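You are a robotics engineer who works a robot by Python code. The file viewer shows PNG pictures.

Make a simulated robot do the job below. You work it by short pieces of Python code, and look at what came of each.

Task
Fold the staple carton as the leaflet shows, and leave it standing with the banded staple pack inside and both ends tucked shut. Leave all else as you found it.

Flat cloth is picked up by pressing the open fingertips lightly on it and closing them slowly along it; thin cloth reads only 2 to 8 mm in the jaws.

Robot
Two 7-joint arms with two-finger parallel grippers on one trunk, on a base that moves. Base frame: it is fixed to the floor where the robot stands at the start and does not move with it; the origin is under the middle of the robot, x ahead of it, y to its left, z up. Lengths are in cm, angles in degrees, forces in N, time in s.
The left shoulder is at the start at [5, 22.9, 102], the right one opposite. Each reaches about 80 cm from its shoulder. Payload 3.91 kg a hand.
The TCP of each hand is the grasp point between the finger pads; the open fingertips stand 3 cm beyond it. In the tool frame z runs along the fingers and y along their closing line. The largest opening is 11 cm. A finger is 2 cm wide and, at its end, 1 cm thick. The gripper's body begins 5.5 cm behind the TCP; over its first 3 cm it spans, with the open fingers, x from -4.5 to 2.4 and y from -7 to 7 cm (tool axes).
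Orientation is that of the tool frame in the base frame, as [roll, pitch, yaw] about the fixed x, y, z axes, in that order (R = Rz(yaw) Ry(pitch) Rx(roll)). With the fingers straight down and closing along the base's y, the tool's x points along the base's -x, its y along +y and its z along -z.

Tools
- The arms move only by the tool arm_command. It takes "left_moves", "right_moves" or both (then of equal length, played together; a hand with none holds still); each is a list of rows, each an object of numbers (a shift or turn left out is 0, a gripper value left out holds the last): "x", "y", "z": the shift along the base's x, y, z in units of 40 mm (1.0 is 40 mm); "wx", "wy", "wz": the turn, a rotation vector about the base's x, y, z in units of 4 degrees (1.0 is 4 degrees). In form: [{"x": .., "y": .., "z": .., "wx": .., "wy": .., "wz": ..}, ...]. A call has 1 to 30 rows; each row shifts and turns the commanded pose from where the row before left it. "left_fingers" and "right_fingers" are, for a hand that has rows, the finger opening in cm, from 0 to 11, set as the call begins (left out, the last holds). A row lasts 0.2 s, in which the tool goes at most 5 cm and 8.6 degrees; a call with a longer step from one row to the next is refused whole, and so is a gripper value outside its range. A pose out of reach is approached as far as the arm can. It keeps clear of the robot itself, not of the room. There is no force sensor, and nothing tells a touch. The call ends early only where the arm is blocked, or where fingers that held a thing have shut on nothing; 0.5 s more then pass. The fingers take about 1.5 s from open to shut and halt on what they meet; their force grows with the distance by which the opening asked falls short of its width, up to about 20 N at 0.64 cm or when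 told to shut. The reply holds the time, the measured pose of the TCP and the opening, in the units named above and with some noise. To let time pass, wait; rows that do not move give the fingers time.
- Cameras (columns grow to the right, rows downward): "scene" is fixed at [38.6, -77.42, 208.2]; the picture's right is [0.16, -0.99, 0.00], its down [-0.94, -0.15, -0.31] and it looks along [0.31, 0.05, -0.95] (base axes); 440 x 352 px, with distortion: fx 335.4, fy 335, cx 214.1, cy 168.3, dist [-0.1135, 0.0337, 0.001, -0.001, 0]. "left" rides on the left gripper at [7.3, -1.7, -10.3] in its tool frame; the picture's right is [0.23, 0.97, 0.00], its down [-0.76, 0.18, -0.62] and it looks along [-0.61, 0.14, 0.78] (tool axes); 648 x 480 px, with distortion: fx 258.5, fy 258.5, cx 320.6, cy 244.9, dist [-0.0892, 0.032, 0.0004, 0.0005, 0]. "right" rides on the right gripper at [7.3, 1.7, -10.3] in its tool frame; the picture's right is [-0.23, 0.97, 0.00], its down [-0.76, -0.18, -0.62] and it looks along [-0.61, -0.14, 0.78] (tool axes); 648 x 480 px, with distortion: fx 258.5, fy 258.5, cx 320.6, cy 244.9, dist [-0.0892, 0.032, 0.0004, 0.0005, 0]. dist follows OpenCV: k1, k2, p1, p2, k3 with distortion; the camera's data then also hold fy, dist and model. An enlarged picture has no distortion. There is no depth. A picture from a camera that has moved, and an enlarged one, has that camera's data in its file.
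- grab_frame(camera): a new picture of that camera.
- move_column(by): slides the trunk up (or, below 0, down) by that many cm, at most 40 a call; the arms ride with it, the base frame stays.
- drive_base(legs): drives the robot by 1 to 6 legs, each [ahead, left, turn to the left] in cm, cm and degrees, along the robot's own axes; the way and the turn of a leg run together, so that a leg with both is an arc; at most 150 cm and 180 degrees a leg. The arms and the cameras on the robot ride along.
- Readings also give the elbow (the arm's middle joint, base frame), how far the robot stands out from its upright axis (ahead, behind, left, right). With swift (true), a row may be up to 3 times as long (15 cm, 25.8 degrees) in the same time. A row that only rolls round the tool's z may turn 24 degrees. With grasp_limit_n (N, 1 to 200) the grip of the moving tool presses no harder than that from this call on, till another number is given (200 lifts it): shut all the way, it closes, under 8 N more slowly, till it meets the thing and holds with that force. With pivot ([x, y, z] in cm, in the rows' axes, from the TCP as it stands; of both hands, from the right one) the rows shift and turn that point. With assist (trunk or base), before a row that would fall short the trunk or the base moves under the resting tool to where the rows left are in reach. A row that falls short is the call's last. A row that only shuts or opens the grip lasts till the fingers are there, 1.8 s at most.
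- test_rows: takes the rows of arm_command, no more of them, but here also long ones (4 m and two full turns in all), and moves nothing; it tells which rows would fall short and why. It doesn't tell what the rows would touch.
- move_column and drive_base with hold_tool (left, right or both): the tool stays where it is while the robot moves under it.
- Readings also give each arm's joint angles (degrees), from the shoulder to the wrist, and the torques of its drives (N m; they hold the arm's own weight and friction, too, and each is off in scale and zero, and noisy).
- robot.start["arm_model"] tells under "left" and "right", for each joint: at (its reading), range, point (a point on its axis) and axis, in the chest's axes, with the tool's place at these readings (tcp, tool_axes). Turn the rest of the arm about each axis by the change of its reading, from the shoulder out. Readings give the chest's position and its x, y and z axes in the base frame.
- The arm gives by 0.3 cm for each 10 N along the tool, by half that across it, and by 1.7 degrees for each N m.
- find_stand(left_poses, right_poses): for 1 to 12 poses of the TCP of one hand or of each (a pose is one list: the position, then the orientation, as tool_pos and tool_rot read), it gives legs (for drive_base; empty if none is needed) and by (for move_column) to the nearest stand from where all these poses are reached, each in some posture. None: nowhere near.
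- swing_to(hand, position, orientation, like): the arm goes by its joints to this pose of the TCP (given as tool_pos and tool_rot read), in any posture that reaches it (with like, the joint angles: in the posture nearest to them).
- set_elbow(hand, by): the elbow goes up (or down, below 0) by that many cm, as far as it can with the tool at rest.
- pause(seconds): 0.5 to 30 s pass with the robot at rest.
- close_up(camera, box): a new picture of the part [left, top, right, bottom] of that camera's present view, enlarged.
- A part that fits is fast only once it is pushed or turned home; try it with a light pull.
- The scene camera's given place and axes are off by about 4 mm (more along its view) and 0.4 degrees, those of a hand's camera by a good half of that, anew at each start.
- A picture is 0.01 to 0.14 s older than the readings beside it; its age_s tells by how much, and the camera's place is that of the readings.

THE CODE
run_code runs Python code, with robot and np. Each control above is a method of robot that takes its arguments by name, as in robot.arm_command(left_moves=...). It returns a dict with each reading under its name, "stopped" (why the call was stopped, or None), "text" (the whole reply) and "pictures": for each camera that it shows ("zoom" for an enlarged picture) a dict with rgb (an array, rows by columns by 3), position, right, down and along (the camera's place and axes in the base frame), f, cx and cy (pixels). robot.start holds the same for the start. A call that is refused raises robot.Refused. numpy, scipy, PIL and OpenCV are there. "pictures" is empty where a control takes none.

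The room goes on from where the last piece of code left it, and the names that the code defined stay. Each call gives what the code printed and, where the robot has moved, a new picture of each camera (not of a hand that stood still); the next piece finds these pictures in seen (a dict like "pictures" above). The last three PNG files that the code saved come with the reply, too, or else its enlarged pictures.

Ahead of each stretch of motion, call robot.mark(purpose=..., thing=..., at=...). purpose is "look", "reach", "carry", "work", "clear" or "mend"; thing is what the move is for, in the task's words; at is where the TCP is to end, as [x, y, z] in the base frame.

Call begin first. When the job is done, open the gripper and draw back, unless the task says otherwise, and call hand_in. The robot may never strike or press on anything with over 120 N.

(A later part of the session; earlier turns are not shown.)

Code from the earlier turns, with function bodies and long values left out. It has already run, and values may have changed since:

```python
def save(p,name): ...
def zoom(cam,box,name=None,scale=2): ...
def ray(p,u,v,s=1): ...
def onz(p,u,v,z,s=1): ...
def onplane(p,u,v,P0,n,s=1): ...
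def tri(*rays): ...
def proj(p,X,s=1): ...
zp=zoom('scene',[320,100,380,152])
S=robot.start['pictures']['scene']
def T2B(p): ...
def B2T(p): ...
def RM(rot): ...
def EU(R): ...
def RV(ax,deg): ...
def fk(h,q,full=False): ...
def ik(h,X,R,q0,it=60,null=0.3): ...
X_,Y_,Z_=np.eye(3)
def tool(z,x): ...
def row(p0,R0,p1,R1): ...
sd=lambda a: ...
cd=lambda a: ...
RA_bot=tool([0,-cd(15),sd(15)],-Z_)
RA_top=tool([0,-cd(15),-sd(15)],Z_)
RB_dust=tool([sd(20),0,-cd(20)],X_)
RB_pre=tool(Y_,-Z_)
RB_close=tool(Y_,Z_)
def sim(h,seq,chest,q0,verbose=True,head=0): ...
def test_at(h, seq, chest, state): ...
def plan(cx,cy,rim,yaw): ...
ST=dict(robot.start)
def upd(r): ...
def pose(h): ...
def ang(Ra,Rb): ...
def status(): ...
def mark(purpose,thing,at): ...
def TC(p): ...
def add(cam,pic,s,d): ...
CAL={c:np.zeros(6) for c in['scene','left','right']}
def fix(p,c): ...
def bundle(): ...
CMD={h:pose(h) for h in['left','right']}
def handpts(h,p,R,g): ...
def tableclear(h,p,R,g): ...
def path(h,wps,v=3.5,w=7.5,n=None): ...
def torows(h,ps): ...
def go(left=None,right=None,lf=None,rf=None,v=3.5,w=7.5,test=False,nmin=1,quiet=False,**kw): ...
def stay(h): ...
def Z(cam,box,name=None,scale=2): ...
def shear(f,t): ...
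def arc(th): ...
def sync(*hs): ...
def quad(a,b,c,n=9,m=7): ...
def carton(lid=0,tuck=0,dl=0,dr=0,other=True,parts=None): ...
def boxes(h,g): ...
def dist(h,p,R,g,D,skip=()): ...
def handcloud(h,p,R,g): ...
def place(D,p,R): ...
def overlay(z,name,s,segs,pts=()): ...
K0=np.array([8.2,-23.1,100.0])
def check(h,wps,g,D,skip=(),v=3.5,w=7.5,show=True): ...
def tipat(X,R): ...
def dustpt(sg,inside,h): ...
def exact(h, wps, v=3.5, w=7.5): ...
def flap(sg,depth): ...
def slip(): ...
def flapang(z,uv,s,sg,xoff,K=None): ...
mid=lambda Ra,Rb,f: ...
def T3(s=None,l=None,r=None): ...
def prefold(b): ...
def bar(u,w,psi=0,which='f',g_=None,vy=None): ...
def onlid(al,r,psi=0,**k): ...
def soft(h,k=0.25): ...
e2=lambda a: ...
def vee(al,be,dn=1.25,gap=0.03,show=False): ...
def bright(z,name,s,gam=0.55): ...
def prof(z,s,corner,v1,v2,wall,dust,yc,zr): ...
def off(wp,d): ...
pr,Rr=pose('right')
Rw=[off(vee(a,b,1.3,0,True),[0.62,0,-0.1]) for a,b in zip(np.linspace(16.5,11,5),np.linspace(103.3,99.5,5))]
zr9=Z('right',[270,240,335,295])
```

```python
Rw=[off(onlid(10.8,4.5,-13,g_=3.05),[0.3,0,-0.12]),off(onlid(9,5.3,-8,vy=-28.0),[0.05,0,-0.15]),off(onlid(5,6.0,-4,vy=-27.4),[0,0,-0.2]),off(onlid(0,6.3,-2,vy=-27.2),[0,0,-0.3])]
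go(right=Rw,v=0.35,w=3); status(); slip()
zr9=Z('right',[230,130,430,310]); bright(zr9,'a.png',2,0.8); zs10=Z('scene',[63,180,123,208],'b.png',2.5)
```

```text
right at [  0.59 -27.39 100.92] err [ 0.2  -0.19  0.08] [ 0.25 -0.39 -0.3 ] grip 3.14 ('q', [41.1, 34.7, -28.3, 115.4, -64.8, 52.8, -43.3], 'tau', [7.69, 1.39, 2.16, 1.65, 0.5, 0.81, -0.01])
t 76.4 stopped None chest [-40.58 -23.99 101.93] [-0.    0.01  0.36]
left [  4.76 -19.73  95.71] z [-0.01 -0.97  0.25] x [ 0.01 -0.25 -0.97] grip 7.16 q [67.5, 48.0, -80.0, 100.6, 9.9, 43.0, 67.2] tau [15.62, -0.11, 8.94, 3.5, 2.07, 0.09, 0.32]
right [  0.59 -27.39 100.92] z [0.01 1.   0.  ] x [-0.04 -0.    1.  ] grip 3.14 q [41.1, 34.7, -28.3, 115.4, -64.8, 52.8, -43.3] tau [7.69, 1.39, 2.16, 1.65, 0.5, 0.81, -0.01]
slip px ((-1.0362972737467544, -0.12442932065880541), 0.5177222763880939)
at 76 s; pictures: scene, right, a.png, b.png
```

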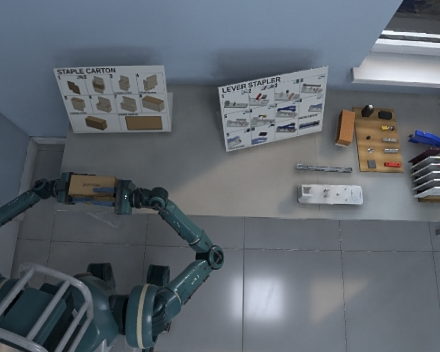

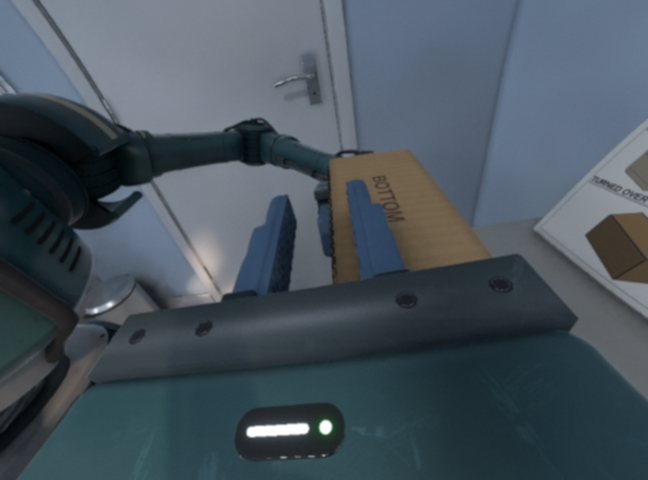

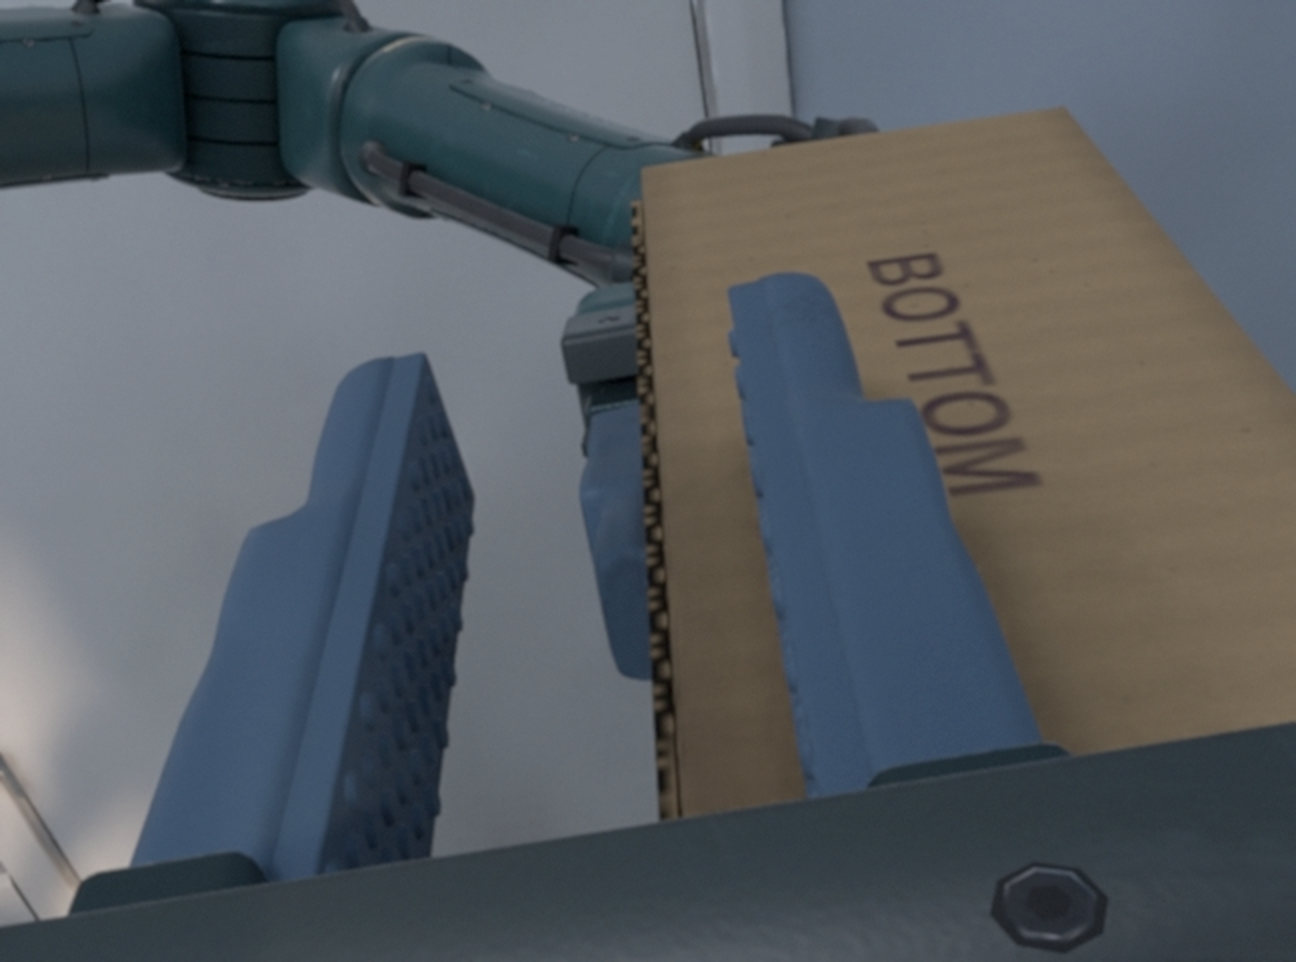

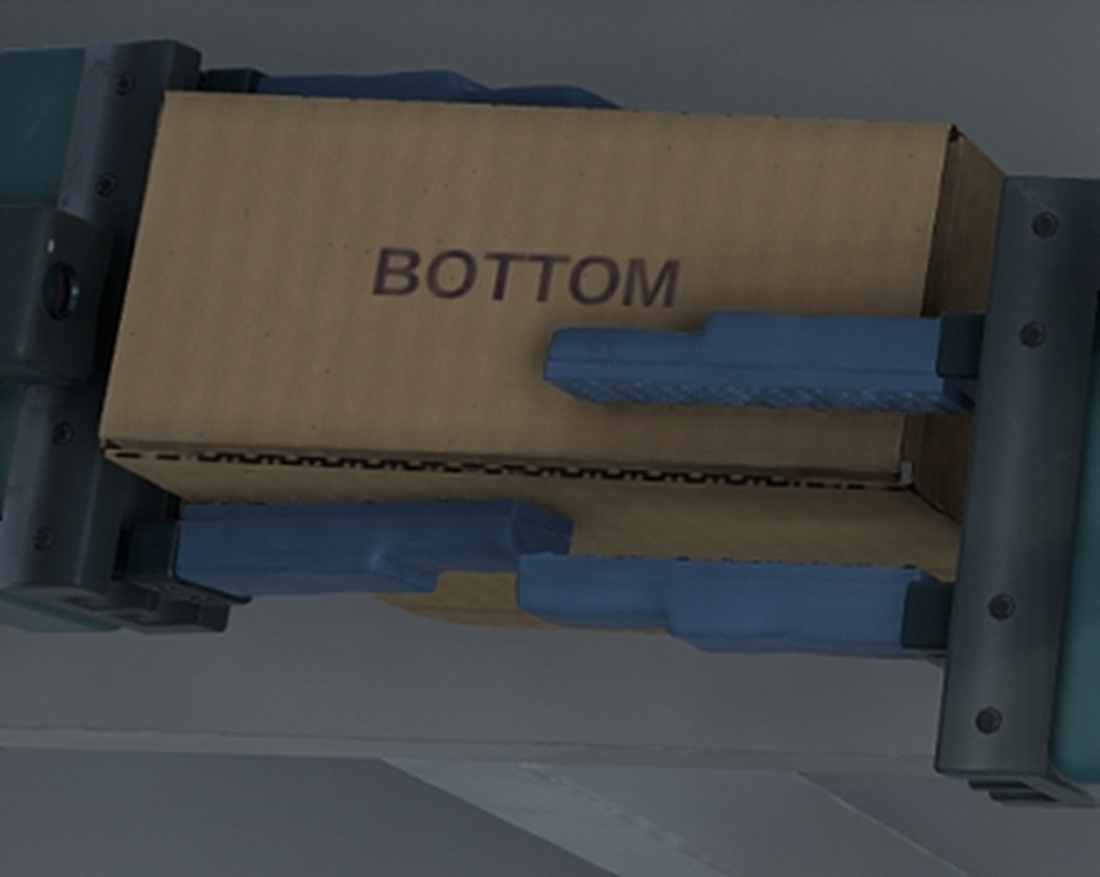

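```python
def gapL(z,a,b,yc=-23.1):
    A=onplane(z,*a,[0,yc+7.53,0],Y_,2);B=onplane(z,*b,[0,yc+7.65,0],Y_,2);print('lid corner',A,'wall corner',B,'diff',A-B)
gapL(zr9,(643,169),(636,202))
go(right=[(CMD['right'][0]+[0.25,0,-0.7],None)],v=0.2); status(); slip()
zr9=Z('right',[230,130,430,310]); bright(zr9,'a.png',2,0.8); zs10=Z('scene',[63,180,123,208],'b.png',2.5)
```

```text
lid corner [  1.25 -15.57 100.33] wall corner [  1.04 -15.45  99.76] diff [ 0.21 -0.12  0.57]
right at [  0.69 -27.17 100.43] err [0.05 0.03 0.29] [ 0.36 -0.68 -0.19] grip 3.06 ('q', [40.4, 34.4, -28.4, 114.9, -64.6, 53.1, -44.8], 'tau', [6.89, 1.91, 1.3, 0.7, -0.24, 0.79, 0.06])
t 77.6 stopped None chest [-40.58 -23.99 101.93] [0.   0.   0.36]
left [  4.79 -19.77  95.65] z [-0.01 -0.97  0.24] x [ 0.01 -0.24 -0.97] grip 7.16 q [67.6, 48.2, -80.2, 100.5, 9.8, 42.8, 67.4] tau [16.08, -0.94, 10.22, 4.83, 2.36, 0.86, 0.23]
right [  0.69 -27.17 100.43] z [0.   1.   0.01] x [-0.05 -0.01  1.  ] grip 3.06 q [40.4, 34.4, -28.4, 114.9, -64.6, 53.1, -44.8] tau [6.89, 1.91, 1.3, 0.7, -0.24, 0.79, 0.06]
slip px ((-1.07974299126613, -1.4601928632106933), 0.2809517377882368)
at 78 s; pictures: scene, right, a.png, b.png
```

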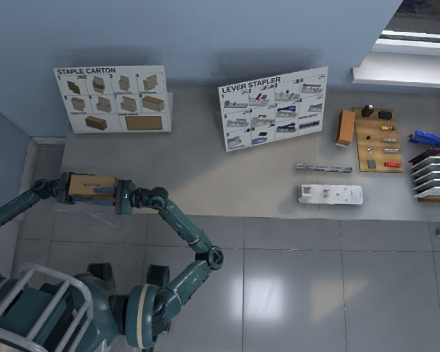

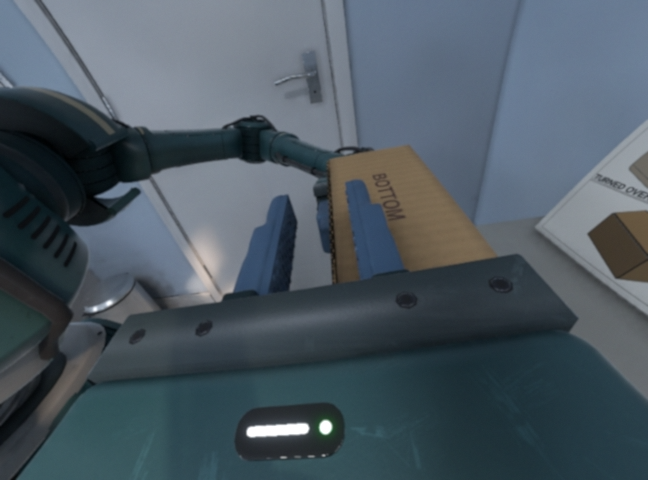

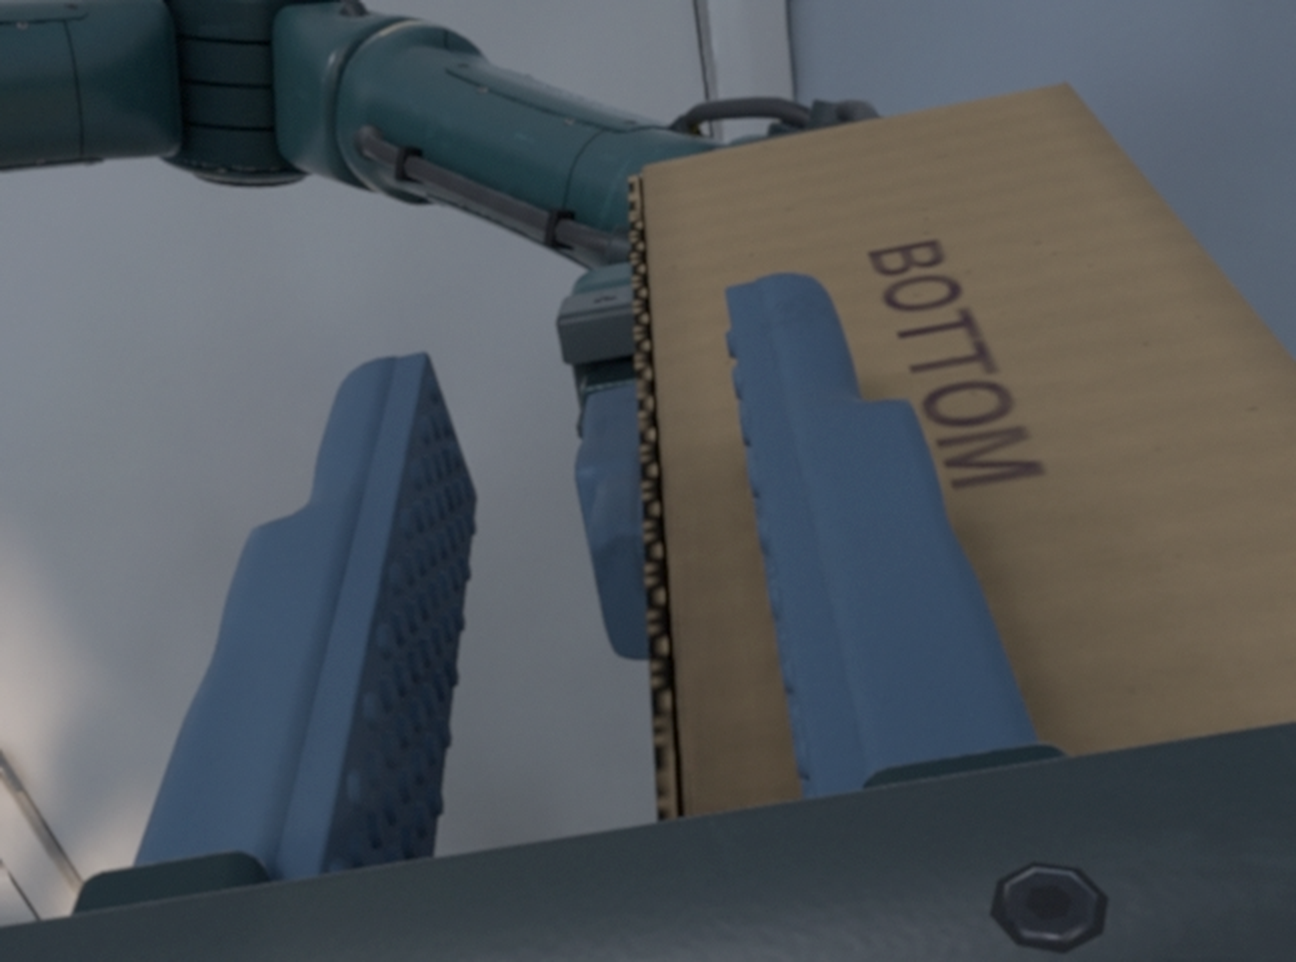

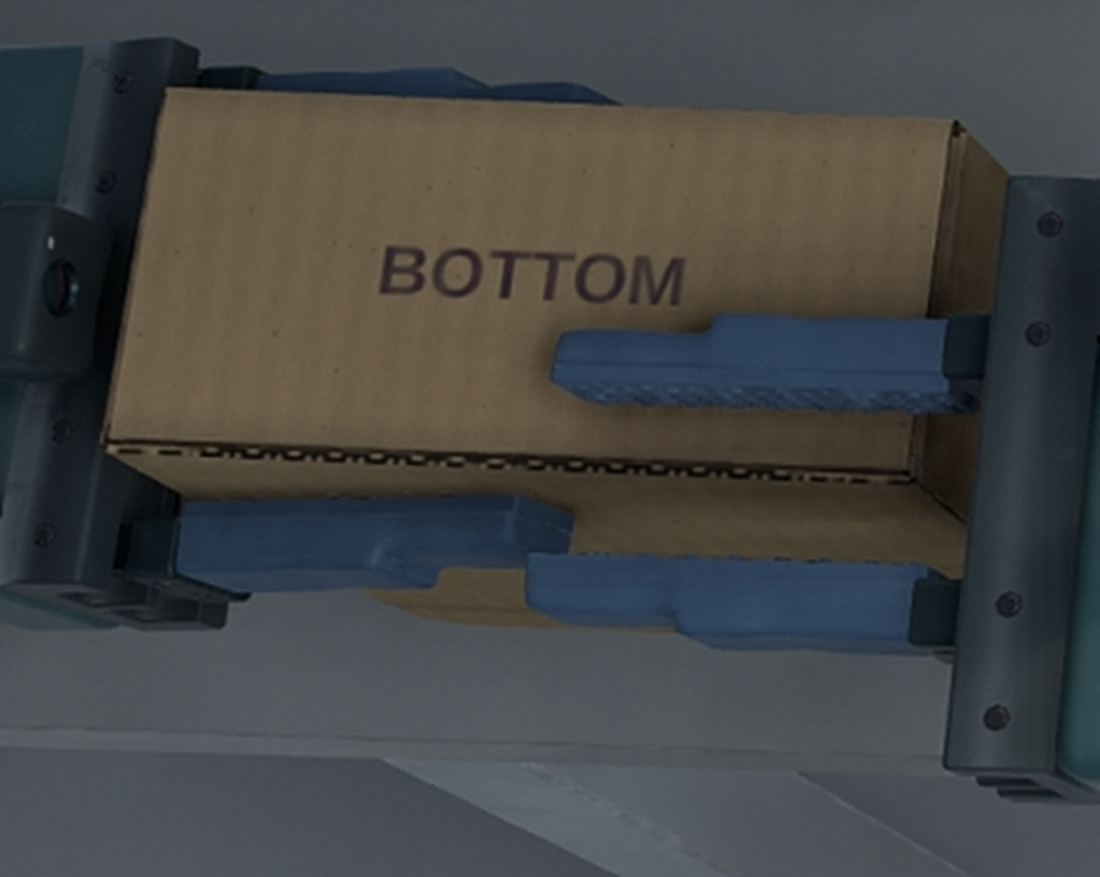

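```python
gapL(zr9,(643,166),(634,176))
tgt=CMD['right'][0]+[0,-4,3.0]
mark('clear','bottom lid',tgt)
go(right=[(CMD['right'][0]+[0,0,1.5],None,0.35),(tgt,None)],v=1.5); status(); slip()
zr9=Z('right',[230,130,430,310]); bright(zr9,'a.png',2,0.8); zs10=Z('scene',[63,180,123,208],'b.png',2.5)
```

```text
lid corner [  1.43 -15.57  99.75] wall corner [  1.25 -15.45  99.57] diff [ 0.18 -0.12  0.18]
right at [  0.69 -31.11 103.18] err [0.05 0.09 0.04] [ 0.04 -0.1   0.1 ] grip 3.03 ('q', [41.9, 38.4, -23.2, 114.4, -58.9, 57.3, -43.2], 'tau', [10.54, 3.31, 5.46, 1.23, 0.64, -0.72, -0.08])
t 79.2 stopped None chest [-40.58 -23.99 101.93] [-0.01  0.01  0.36]
left [  4.78 -19.81  96.15] z [-0.   -0.97  0.26] x [ 0.   -0.26 -0.97] grip 7.16 q [67.1, 48.0, -79.4, 100.9, 10.8, 42.3, 66.9] tau [12.54, 0.94, 6.31, 3.68, 0.67, 0.57, 0.05]
right [  0.69 -31.11 103.18] z [-0.  1.  0.] x [-0.04 -0.    1.  ] grip 3.03 q [41.9, 38.4, -23.2, 114.4, -58.9, 57.3, -43.2] tau [10.54, 3.31, 5.46, 1.23, 0.64, -0.72, -0.08]
slip px ((-0.24799621165914232, -1.0725645197859706), 0.506650460951637)
at 79 s; pictures: scene, right, left, a.png, b.png
```

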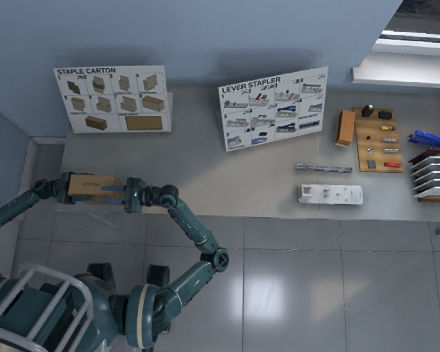

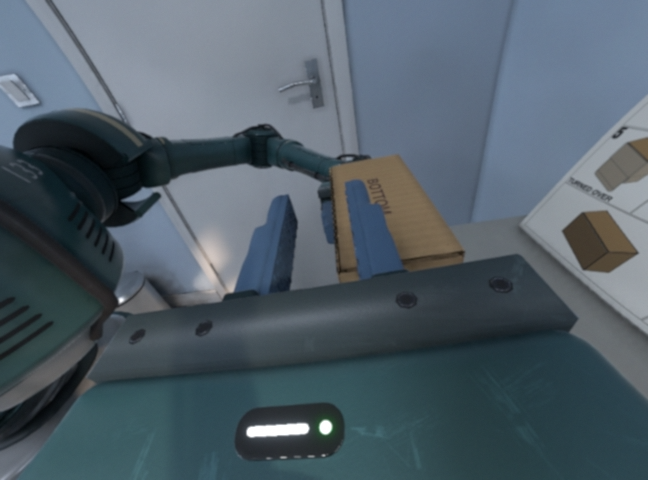

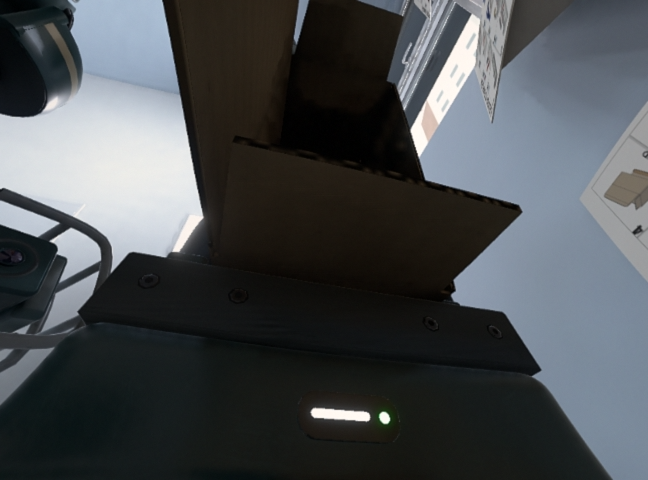

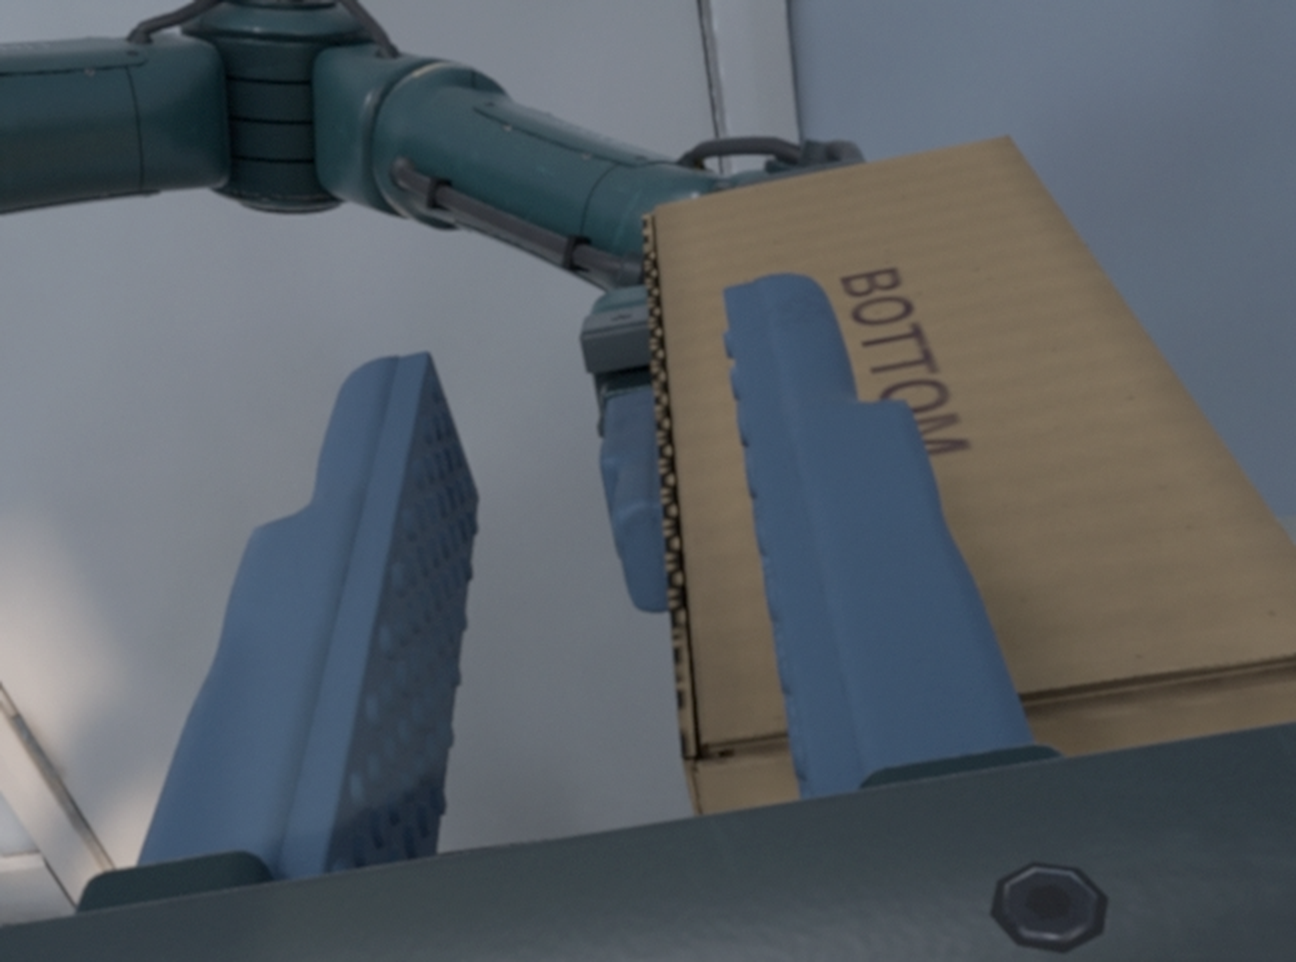

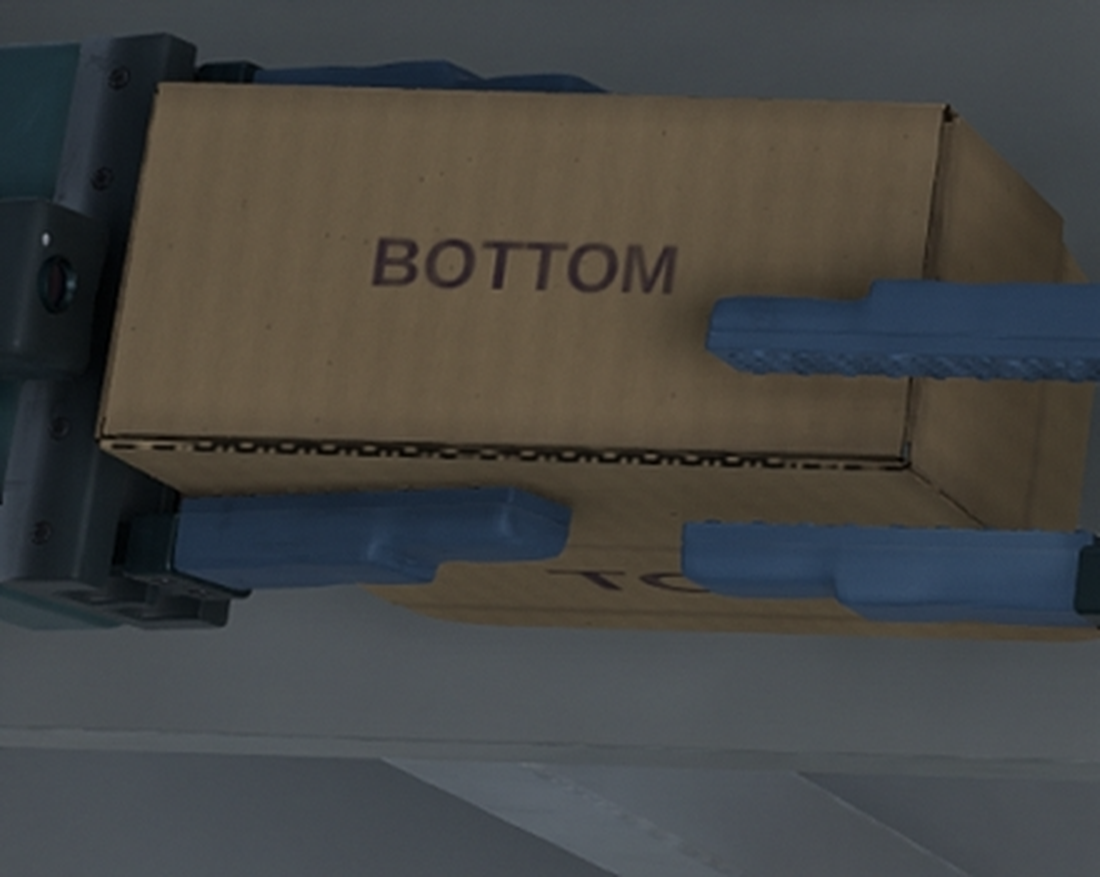

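```python
ST_=fix(TC(S),CAL['scene']); zpT=fix(TC(zp),CAL['scene'])
print('pack bottom',[onz(zpT,*q,77.9,2.5) for q in [(272,752),(476,800),(340,272)]])
for h in [5.7,6,6.3]: print(h,[onz(zpT,*q,77.9+h,2.5) for q in [(355,660),(571,708),(426,172),(635,216)]])
print('tray',[onz(zpT,*q,77.9,2.5) for q in [(585,140),(668,870)]],'block',[onz(zpT,*q,78.9,2.5) for q in [(747,291),(737,195)]])
print('leaflet',[onz(ST_,*q,77.9) for q in [(226,152),(322,131)]],[onz(ST_,*q,104) for q in [(218,87),(328,66)]])
print('base',[onz(ST_,*q,78.5) for q in [(297,184),(297,203),(296,166)]])
# carton bottom in A's hand
cs=[tri(ray(zs10,*a,2.5),ray(zr9,*b,2)) for a,b in [((159,83),(1008,137)),((104,436),(654,210)),((901,458),(699,742))]]; print(cs)
chest=np.array([-28,-80,102.]); Hh=RV(Z_,12)
RB_pack=RV(Z_,-12)@tool([sd(12),0,-cd(12)],X_); RB_put=RV(Z_,90)@tool([sd(12),0,-cd(12)],X_)
B=[([15,-100,100],RB_pack),([37.7,-119.4,93],RB_pack),([37.7,-119.4,86],RB_pack),([36,-119,97],RB_pack),([16,-100,98],RV(Z_,50)@RB_pack),([13,-68.6,97.5],RB_put),([13,-68.6,89],RB_put),([9,-72,97],RB_put),([12,-78,91.5],RB_dust),([12,-58,93],RB_dust),([12,-63,87],RB_dust),([12,-78,95],mid(RB_dust,RB_pre,0.5)),([19,-74,94],RV(Y_,20)@RB_pre),([15,-74,92],RV(Y_,-104)@RB_pre),([11,-74,87],RV(Y_,-16)@RB_close)]
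sim('right',B,chest,ST['right_joint angles'],head=12)
A=[([11,-68,96],Hh@RV(Y_,-90)@RA_bot),([11,-68,92],Hh@RA_top),([13,-64.7,82],RA_top),([13,-52,86],RA_top)]
sim('left',A,chest,ST['left_joint angles'],head=12)
Z('scene',[285,150,375,222],'a.png',2.5)
```

```text
pack bottom [array([  31.36, -115.01,   77.9 ]), array([  30.18, -120.17,   77.9 ]), array([  45.28, -117.98,   77.9 ])]
5.7 [array([  31.5 , -115.12,   83.6 ]), array([  30.36, -120.37,   83.6 ]), array([  45.2 , -118.15,   83.6 ]), array([  44.09, -123.39,   83.6 ])]
6 [array([  31.37, -115.  ,   83.9 ]), array([  30.23, -120.24,   83.9 ]), array([  45.04, -118.02,   83.9 ]), array([  43.93, -123.25,   83.9 ])]
6.3 [array([  31.24, -114.88,   84.2 ]), array([  30.1, -120.1,   84.2]), array([  44.87, -117.89,   84.2 ]), array([  43.77, -123.11,   84.2 ])]
tray [array([  49.44, -124.93,   77.9 ]), array([  28.38, -124.92,   77.9 ])] block [array([  44.51, -128.3 ,   78.9 ]), array([  47.35, -128.35,   78.9 ])]
leaflet [array([ 26.44, -68.92,  77.9 ]), array([  37.44, -110.11,   77.9 ])] [array([ 41.28, -64.95, 104.  ]), array([  52.09, -105.78,  104.  ])]
base [array([ 13.29, -97.84,  78.5 ]), array([  5.45, -97.5 ,  78.5 ]), array([ 20.96, -97.79,  78.5 ])]
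[(array([  8.19, -15.6 , 100.4 ]), [0.06, 0.06]), (array([  1.35, -15.65, 100.26]), [0.02, 0.02]), (array([  1.35, -30.77, 100.52]), [0.06, 0.06])]
right [ 37.9 -28.5  -2. ] [120.  65. -90. 120. -77. 105.  79.] err 0.0 0.0 elbow [ 17.8  -50.25   7.29]
right [ 56.07 -52.2   -9.  ] [ 107.   57. -100.   56.  -89.   87.   22.] err 0.0 0.0 elbow [ 22.88 -47.8    4.99]
right [ 56.07 -52.2  -16.  ] [ 97.  59. -98.  59. -91.  80.  24.] err 0.0 0.0 elbow [ 22.48 -48.5    2.02]
right [ 54.49 -51.45  -5.  ] [110.  59. -97.  60. -91.  94.  24.] err 0.0 0.0 elbow [ 21.84 -48.31   5.96]
right [ 38.88 -28.71  -4.  ] [120.  71. -95. 119. -75.  94.  24.] err 0.0 0.0 elbow [ 15.64 -51.47   5.98]
right [42.47  2.63 -4.5 ] [113.  17. -93.  93. -67.  81.  -2.] err 0.0 0.0 elbow [ 32.82 -29.89  11.91]
right [ 42.47   2.63 -13.  ] [105.  17. -98.  98. -76.  73.   1.] err 0.0 0.0 elbow [ 34.17 -30.28   7.72]
right [37.85  0.13 -5.  ] [114.  23. -91. 106. -67.  80.   5.] err 0.0 0.0 elbow [ 31.72 -33.28  11.96]
right [ 39.54  -6.36 -10.5 ] [ 118.   25. -103.  120.  -88.   82.  104.] err 0.0 0.0 elbow [ 30.74 -34.44  13.  ]
right [43.7 13.2 -9. ] [ 114.  -11. -100.   77.  -83.   85.   98.] err 0.0 0.0 elbow [ 32.47 -14.93  12.12]
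right [ 42.66   8.31 -15.  ] [ 110.   -3. -104.   92.  -90.   80.  106.] err 0.0 0.0 elbow [ 34.25 -19.5    9.88]
right [39.54 -6.36 -7.  ] [ 96.  50. -83. 115. -62.  61. 112.] err 0.0 0.0 elbow [ 26.37 -45.32   2.45]
right [47.22 -3.9  -8.  ] [ 67.  51. -76. 108. -15.  23. 111.] err 0.0 0.0 elbow [ 24.42 -45.9   -7.66]
right [ 43.31  -3.07 -10.  ] [ 42.  47. -51. 116. -55.  27.  15.] err 0.0 0.0 elbow [ 20.76 -44.58 -15.69]
right [ 39.4   -2.24 -15.  ] [ 20.  39. -36. 120. -72.  34. -73.] err 0.0 0.0 elbow [ 15.06 -41.52 -22.74]
left [40.64  3.63 -6.  ] [ 63.  46. -65. 103. -23.  54.  10.] err 0.0 0.0 elbow [25.53 44.11 -9.67]
left [ 40.64   3.63 -10.  ] [ 55.  50. -57. 115. -58.  43. -51.] err 0.0 0.0 elbow [ 23.    45.48 -11.44]
left [ 43.29   6.44 -20.  ] [ 47.  42. -56.  93. -49.  63. -79.] err 0.0 0.0 elbow [ 23.18  42.6  -15.69]
left [ 45.93  18.86 -16.  ] [ 51.  53. -52.  84. -38.  80. -85.] err 0.0 0.0 elbow [ 21.33  46.65 -11.59]
at 79 s; pictures: a.png
```

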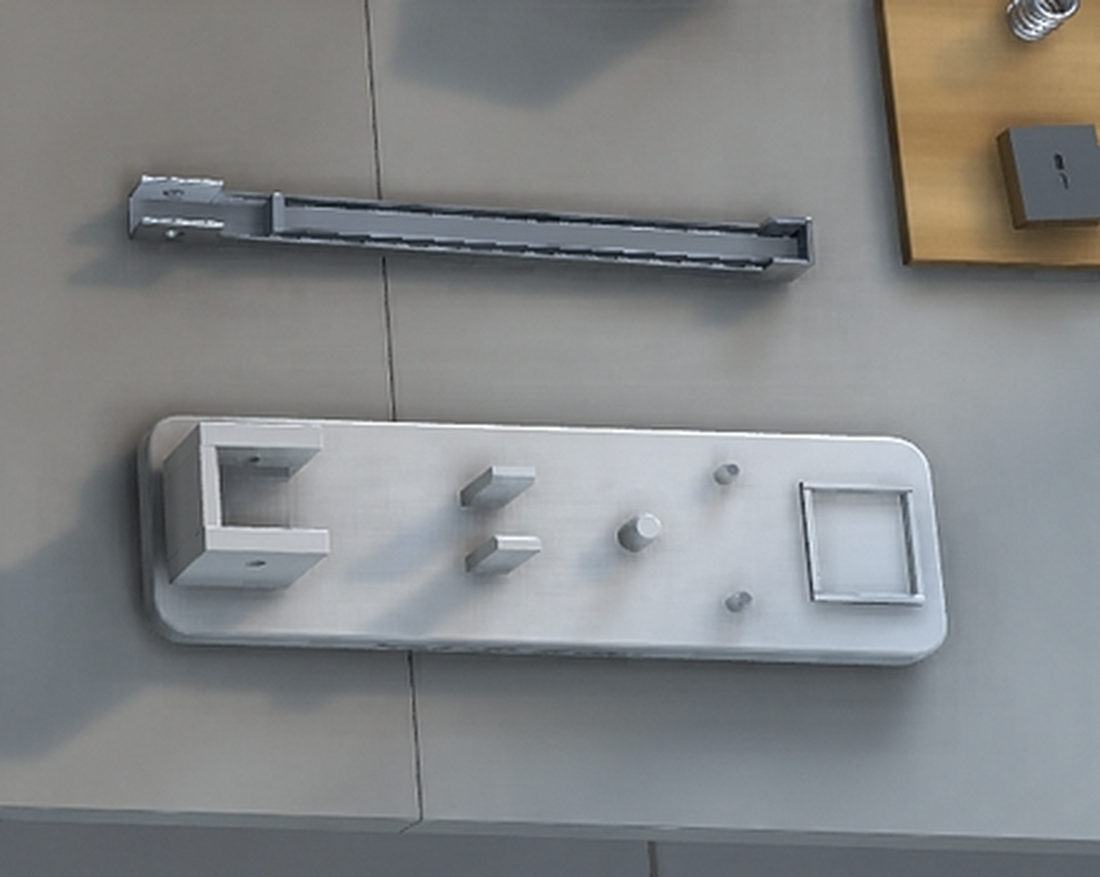

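```python
pl,Rl=CMD['left']; pl=np.array([4.78,-19.83,96.21])
botA=(Rl.T@(np.array([4.72,-23.12,100.2])-pl), Rl.T@RV(Y_,180)); print(botA)
mark('carry','staple carton',[0,-15,94])
r=upd(robot.move_column(by=13,hold_tool='both')); status()
for h in ['left','right']:
    print(pose(h)[0]-CMD[h][0],ang(pose(h)[1],CMD[h][1])); CMD[h]=pose(h)
RB_ready=RV(Z_,-14)@RB_pack
p,R=CMD['right']
Rw=[(p+[0,-7,1],R),([-2,-52,100],RB_ready)]
Lw=[(CMD['left'][0]+[-0.5,2,0],None,0.3),([2,-16,96],RV(Y_,-90)@RA_bot),([1,-14.8,91],RA_top)]
n=max(len(path('left',Lw)),len(path('right',Rw)));ok=True
for (a,Ra),(b,Rb) in zip(path('left',Lw,n=n),path('right',Rw,n=n)):
    M=Ra@RA_bot.T; D=place(carton(90,90,90,90),a+M@(K0-pl),M); zmin=min(W[:,2].min() for W in D.values())
    d=dist('right',b,Rb,8,D);print(d[0],round(zmin,1),end='; ');ok&=d[0]>1.5 and zmin>80
print(ok); go(left=Lw,right=Rw,test=True)
```

```text
(array([-3.  , -0.06,  4.21]), array([[ 0.  , -0.26,  0.97],
       [-1.  ,  0.  ,  0.  ],
       [-0.  , -0.97, -0.26]]))
t 81.6 stopped None chest [-40.59 -24.02 114.76] [-0.    0.01  0.36]
left [  4.76 -19.77  96.11] z [-0.   -0.97  0.26] x [ 0.   -0.26 -0.97] grip 7.16 q [54.2, 41.7, -81.8, 87.4, 8.3, 52.8, 54.5] tau [12.84, 1.36, 5.87, 5.01, 0.74, 0.66, 0.07]
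right [  0.71 -31.03 102.93] z [-0.  1.  0.] x [-0.04 -0.    1.  ] grip 3.03 q [23.7, 35.6, -22.8, 110.1, -59.8, 60.0, -63.9] tau [9.46, 3.67, 4.91, 2.98, 0.78, -0.51, -0.07]
[-0.04  0.12 -0.13] [ 0.   -0.16  0.02]
[ 0.07  0.17 -0.21] [ 0.07 -0.1   0.1 ]
2.74 83.3; 5.44 83.3; 7.34 83.0; 8.14 82.8; 9.06 82.9; 9.62 83.3; 10.07 83.8; 10.43 84.5; 10.7 85.5; 10.73 86.6; 10.92 87.9; 11.3 89.3; 11.82 90.8; 12.43 92.4; 13.14 91.5; 13.85 90.7; 14.54 90.0; 15.22 89.3; 15.91 88.8; 16.6 88.3; 17.32 87.9; 18.08 87.6; 18.71 87.4; 18.77 87.2; 19.03 87.2; 19.56 87.2; True
left 26 rows; table clearance [ 5.5  5.5  5.1  5.   5.1  5.4  6.   6.7  7.7  8.8  9.9 10.3 10.7 11.2 10.4  9.8  9.4  9.   8.8  8.7  8.7  8.8  9.1  9.4  9.8 10.3]
right 26 rows; table clearance [20.5 20.9 21.2 21.3 21.1 20.9 20.8 20.7 20.6 20.7 20.8 21.  21.2 20.9 20.6 20.3 20.1 19.9 19.7 19.5 19.4 19.3 19.3 19.3 19.3 19.1]
every row is in reach
at 82 s; pictures: scene
```

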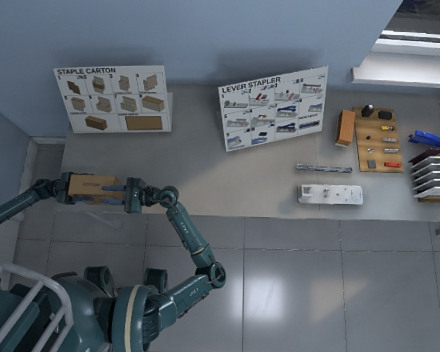

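```python
mark('carry','staple carton',Lw[-1][0])
go(left=Lw,right=Rw,rf=7.6)
def ride(f):
    c0=B2T(ST['chest position']);C0=np.array(ST['chest axes']).T
    r=upd(f()); 
    for h in['left','right']: CMD[h]=pose(h)
    return r
mark('carry','staple carton',[8,-57,91])
r=ride(lambda:robot.drive_base(legs=[[4.1,-53,13.4]])); status()
zs8=Z('scene',[150,160,240,232],'c.png',2.5)
```

```text
left at [  0.87 -14.73  91.1 ] err [-0.13  0.07  0.1 ] [-0.3   0.08 -0.19] grip 7.16 ('q', [36.8, 51.0, -55.4, 101.7, -48.3, 49.0, -82.1], 'tau', [10.6, 3.16, 5.05, 5.16, 0.69, 0.11, 0.05])
right at [ -2.13 -52.11 100.26] err [-0.13 -0.11  0.26] [ 0.22  0.   -0.16] grip 7.6 ('q', [58.4, 62.4, -44.9, 128.1, -104.0, 110.1, 81.9], 'tau', [8.01, 3.75, 5.94, -0.75, -0.17, -0.1, -0.16])
t 92.5 stopped None chest [-30.33 -75.8  114.88] [-0.01  0.01 13.24]
left [  8.18 -57.73  90.96] z [ 0.21 -0.94 -0.26] x [ 0.06 -0.25  0.97] grip 7.16 q [36.9, 51.0, -55.5, 101.8, -48.4, 49.0, -81.8] tau [9.93, 3.17, 5.48, 5.21, 0.86, 0.1, 0.0]
right [ 13.47 -94.64 100.25] z [ 0.2  -0.04 -0.98] x [ 0.95 -0.23  0.21] grip 7.6 q [58.3, 62.4, -44.8, 128.1, -104.0, 110.0, 81.8] tau [8.53, 3.4, 5.65, -0.91, -0.21, 0.03, -0.1]
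at 92 s; pictures: scene, right, left, c.png
```

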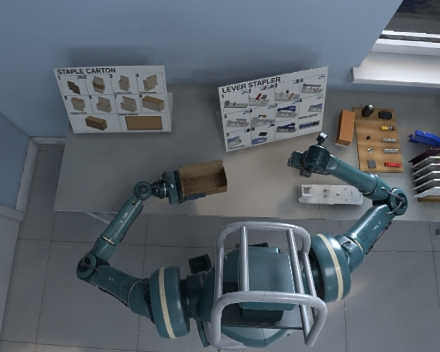

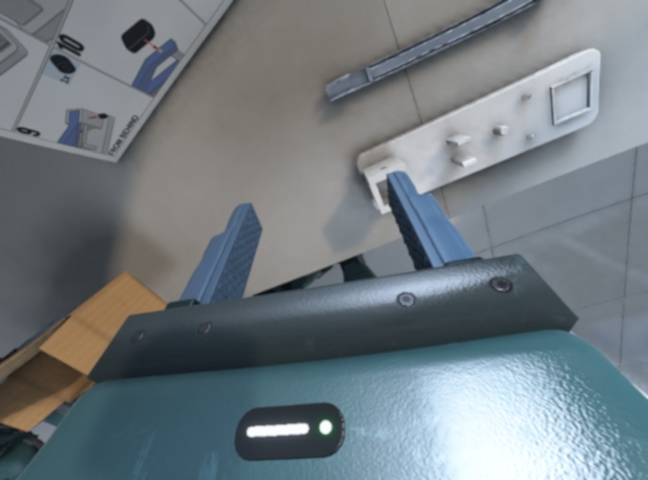

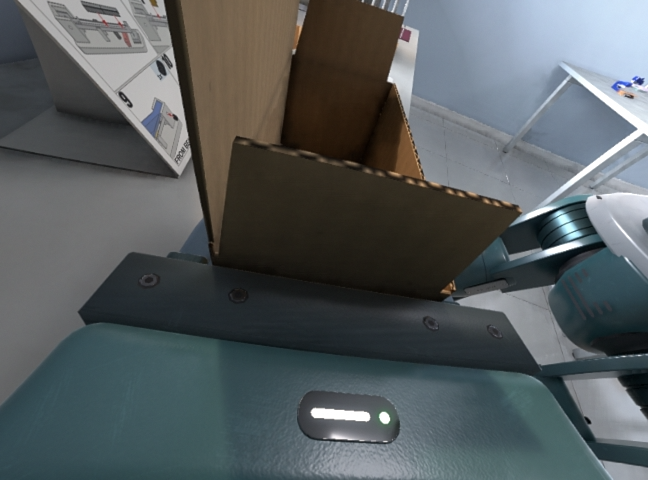

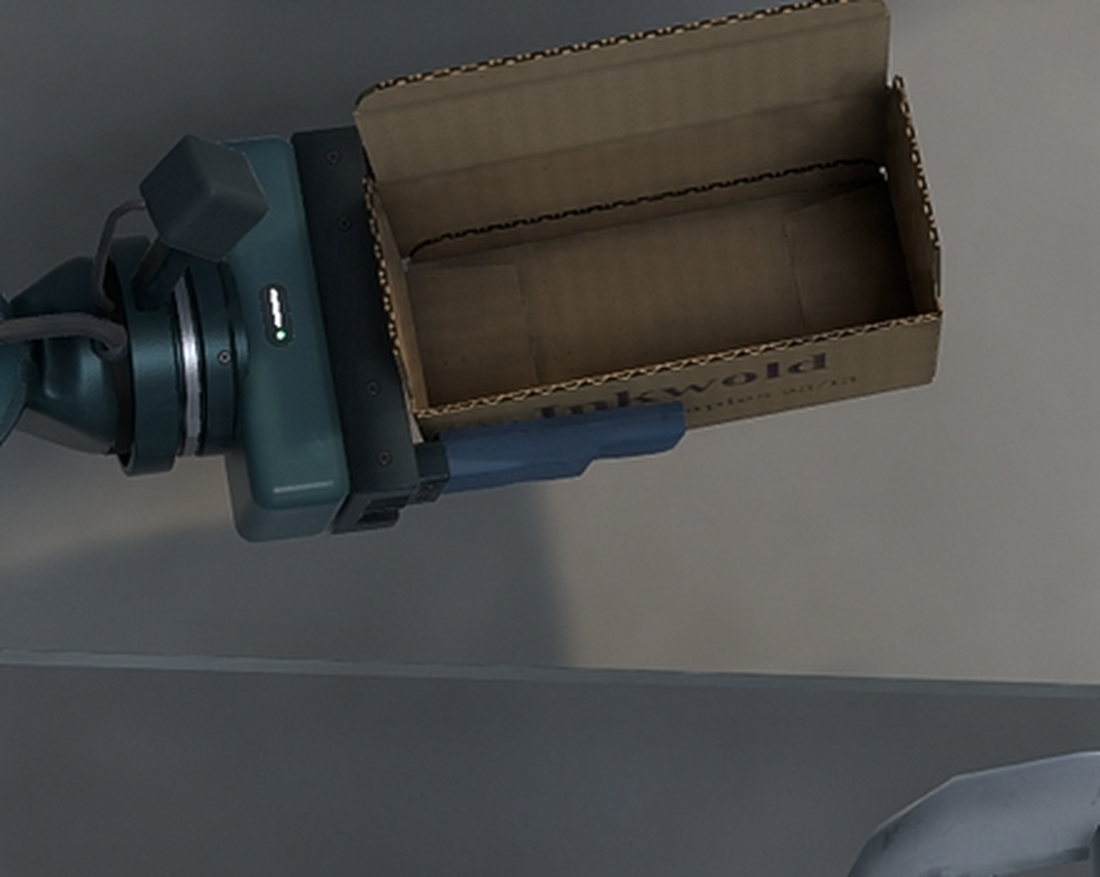

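```python
RB_pack=RV(Z_,-12.3)@tool([sd(8),0,-cd(8)],X_)
PK=np.array([37.64,-119.13,83.9])
Lw=[([10,-57.8,83.2],RA_top),([10,-57.8,82.25],RA_top,0.12)]
Rw=[tipat(PK+[-1,0.3,6],RB_pack),tipat(PK+[0,0,2.5],RB_pack)]
if go(left=Lw,right=Rw+[tipat(PK+[0,0,-1.2],RB_pack)],test=True):
    mark('reach','banded staple pack',Rw[-1][0])
    go(left=Lw,right=Rw,v=3); status(); print(B2T(ST['left_elbow']),B2T(ST['right_elbow']))
    zs8=Z('scene',[150,160,240,232],'c.png',2.5); zr8=Z('right',[160,0,520,320],'a.png',2); zs9=Z('scene',[310,80,400,152],'b.png',2.5)
```

```text
left 12 rows; table clearance [8.9 7.6 6.4 5.1 3.8 2.5 2.3 2.2 2.  1.8 1.7 1.5]
right 12 rows; table clearance [18.5 17.8 17.1 16.3 15.6 14.8 14.1 13.3 12.6 11.5  8.2  4.8]
every row is in reach
left at [ 10.05 -57.77  82.25] err [ 0.05  0.03 -0.  ] [-0.1   0.13  0.02] grip 7.16 ('q', [38.6, 36.4, -58.4, 74.4, -48.3, 69.6, -99.0], 'tau', [11.87, 1.53, 4.69, 5.57, 0.98, 0.31, 0.04])
right at [  37.19 -119.09   89.27] err [-0.04 -0.05 -0.1 ] [-0.1   0.02  0.09] grip 7.6 ('q', [69.1, 49.0, -52.1, 35.5, -116.4, 83.2, 7.3], 'tau', [12.75, 4.45, 3.82, 1.49, -0.07, -0.24, -0.07])
t 95.5 stopped None chest [-30.29 -75.92 115.  ] [ 0.   -0.01 13.24]
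left [ 10.05 -57.77  82.25] z [-0.   -0.97 -0.26] x [ 0.   -0.26  0.97] grip 7.16 q [38.6, 36.4, -58.4, 74.4, -48.3, 69.6, -99.0] tau [11.87, 1.53, 4.69, 5.57, 0.98, 0.31, 0.04]
right [  37.19 -119.09   89.27] z [ 0.14 -0.03 -0.99] x [ 0.97 -0.21  0.14] grip 7.6 q [69.1, 49.0, -52.1, 35.5, -116.4, 83.2, 7.3] tau [12.75, 4.45, 3.82, 1.49, -0.07, -0.24, -0.07]
[-18.04 -32.08  95.35] [   4.77 -114.08  108.04]
at 95 s; pictures: scene, right, left, c.png, a.png, b.png
```

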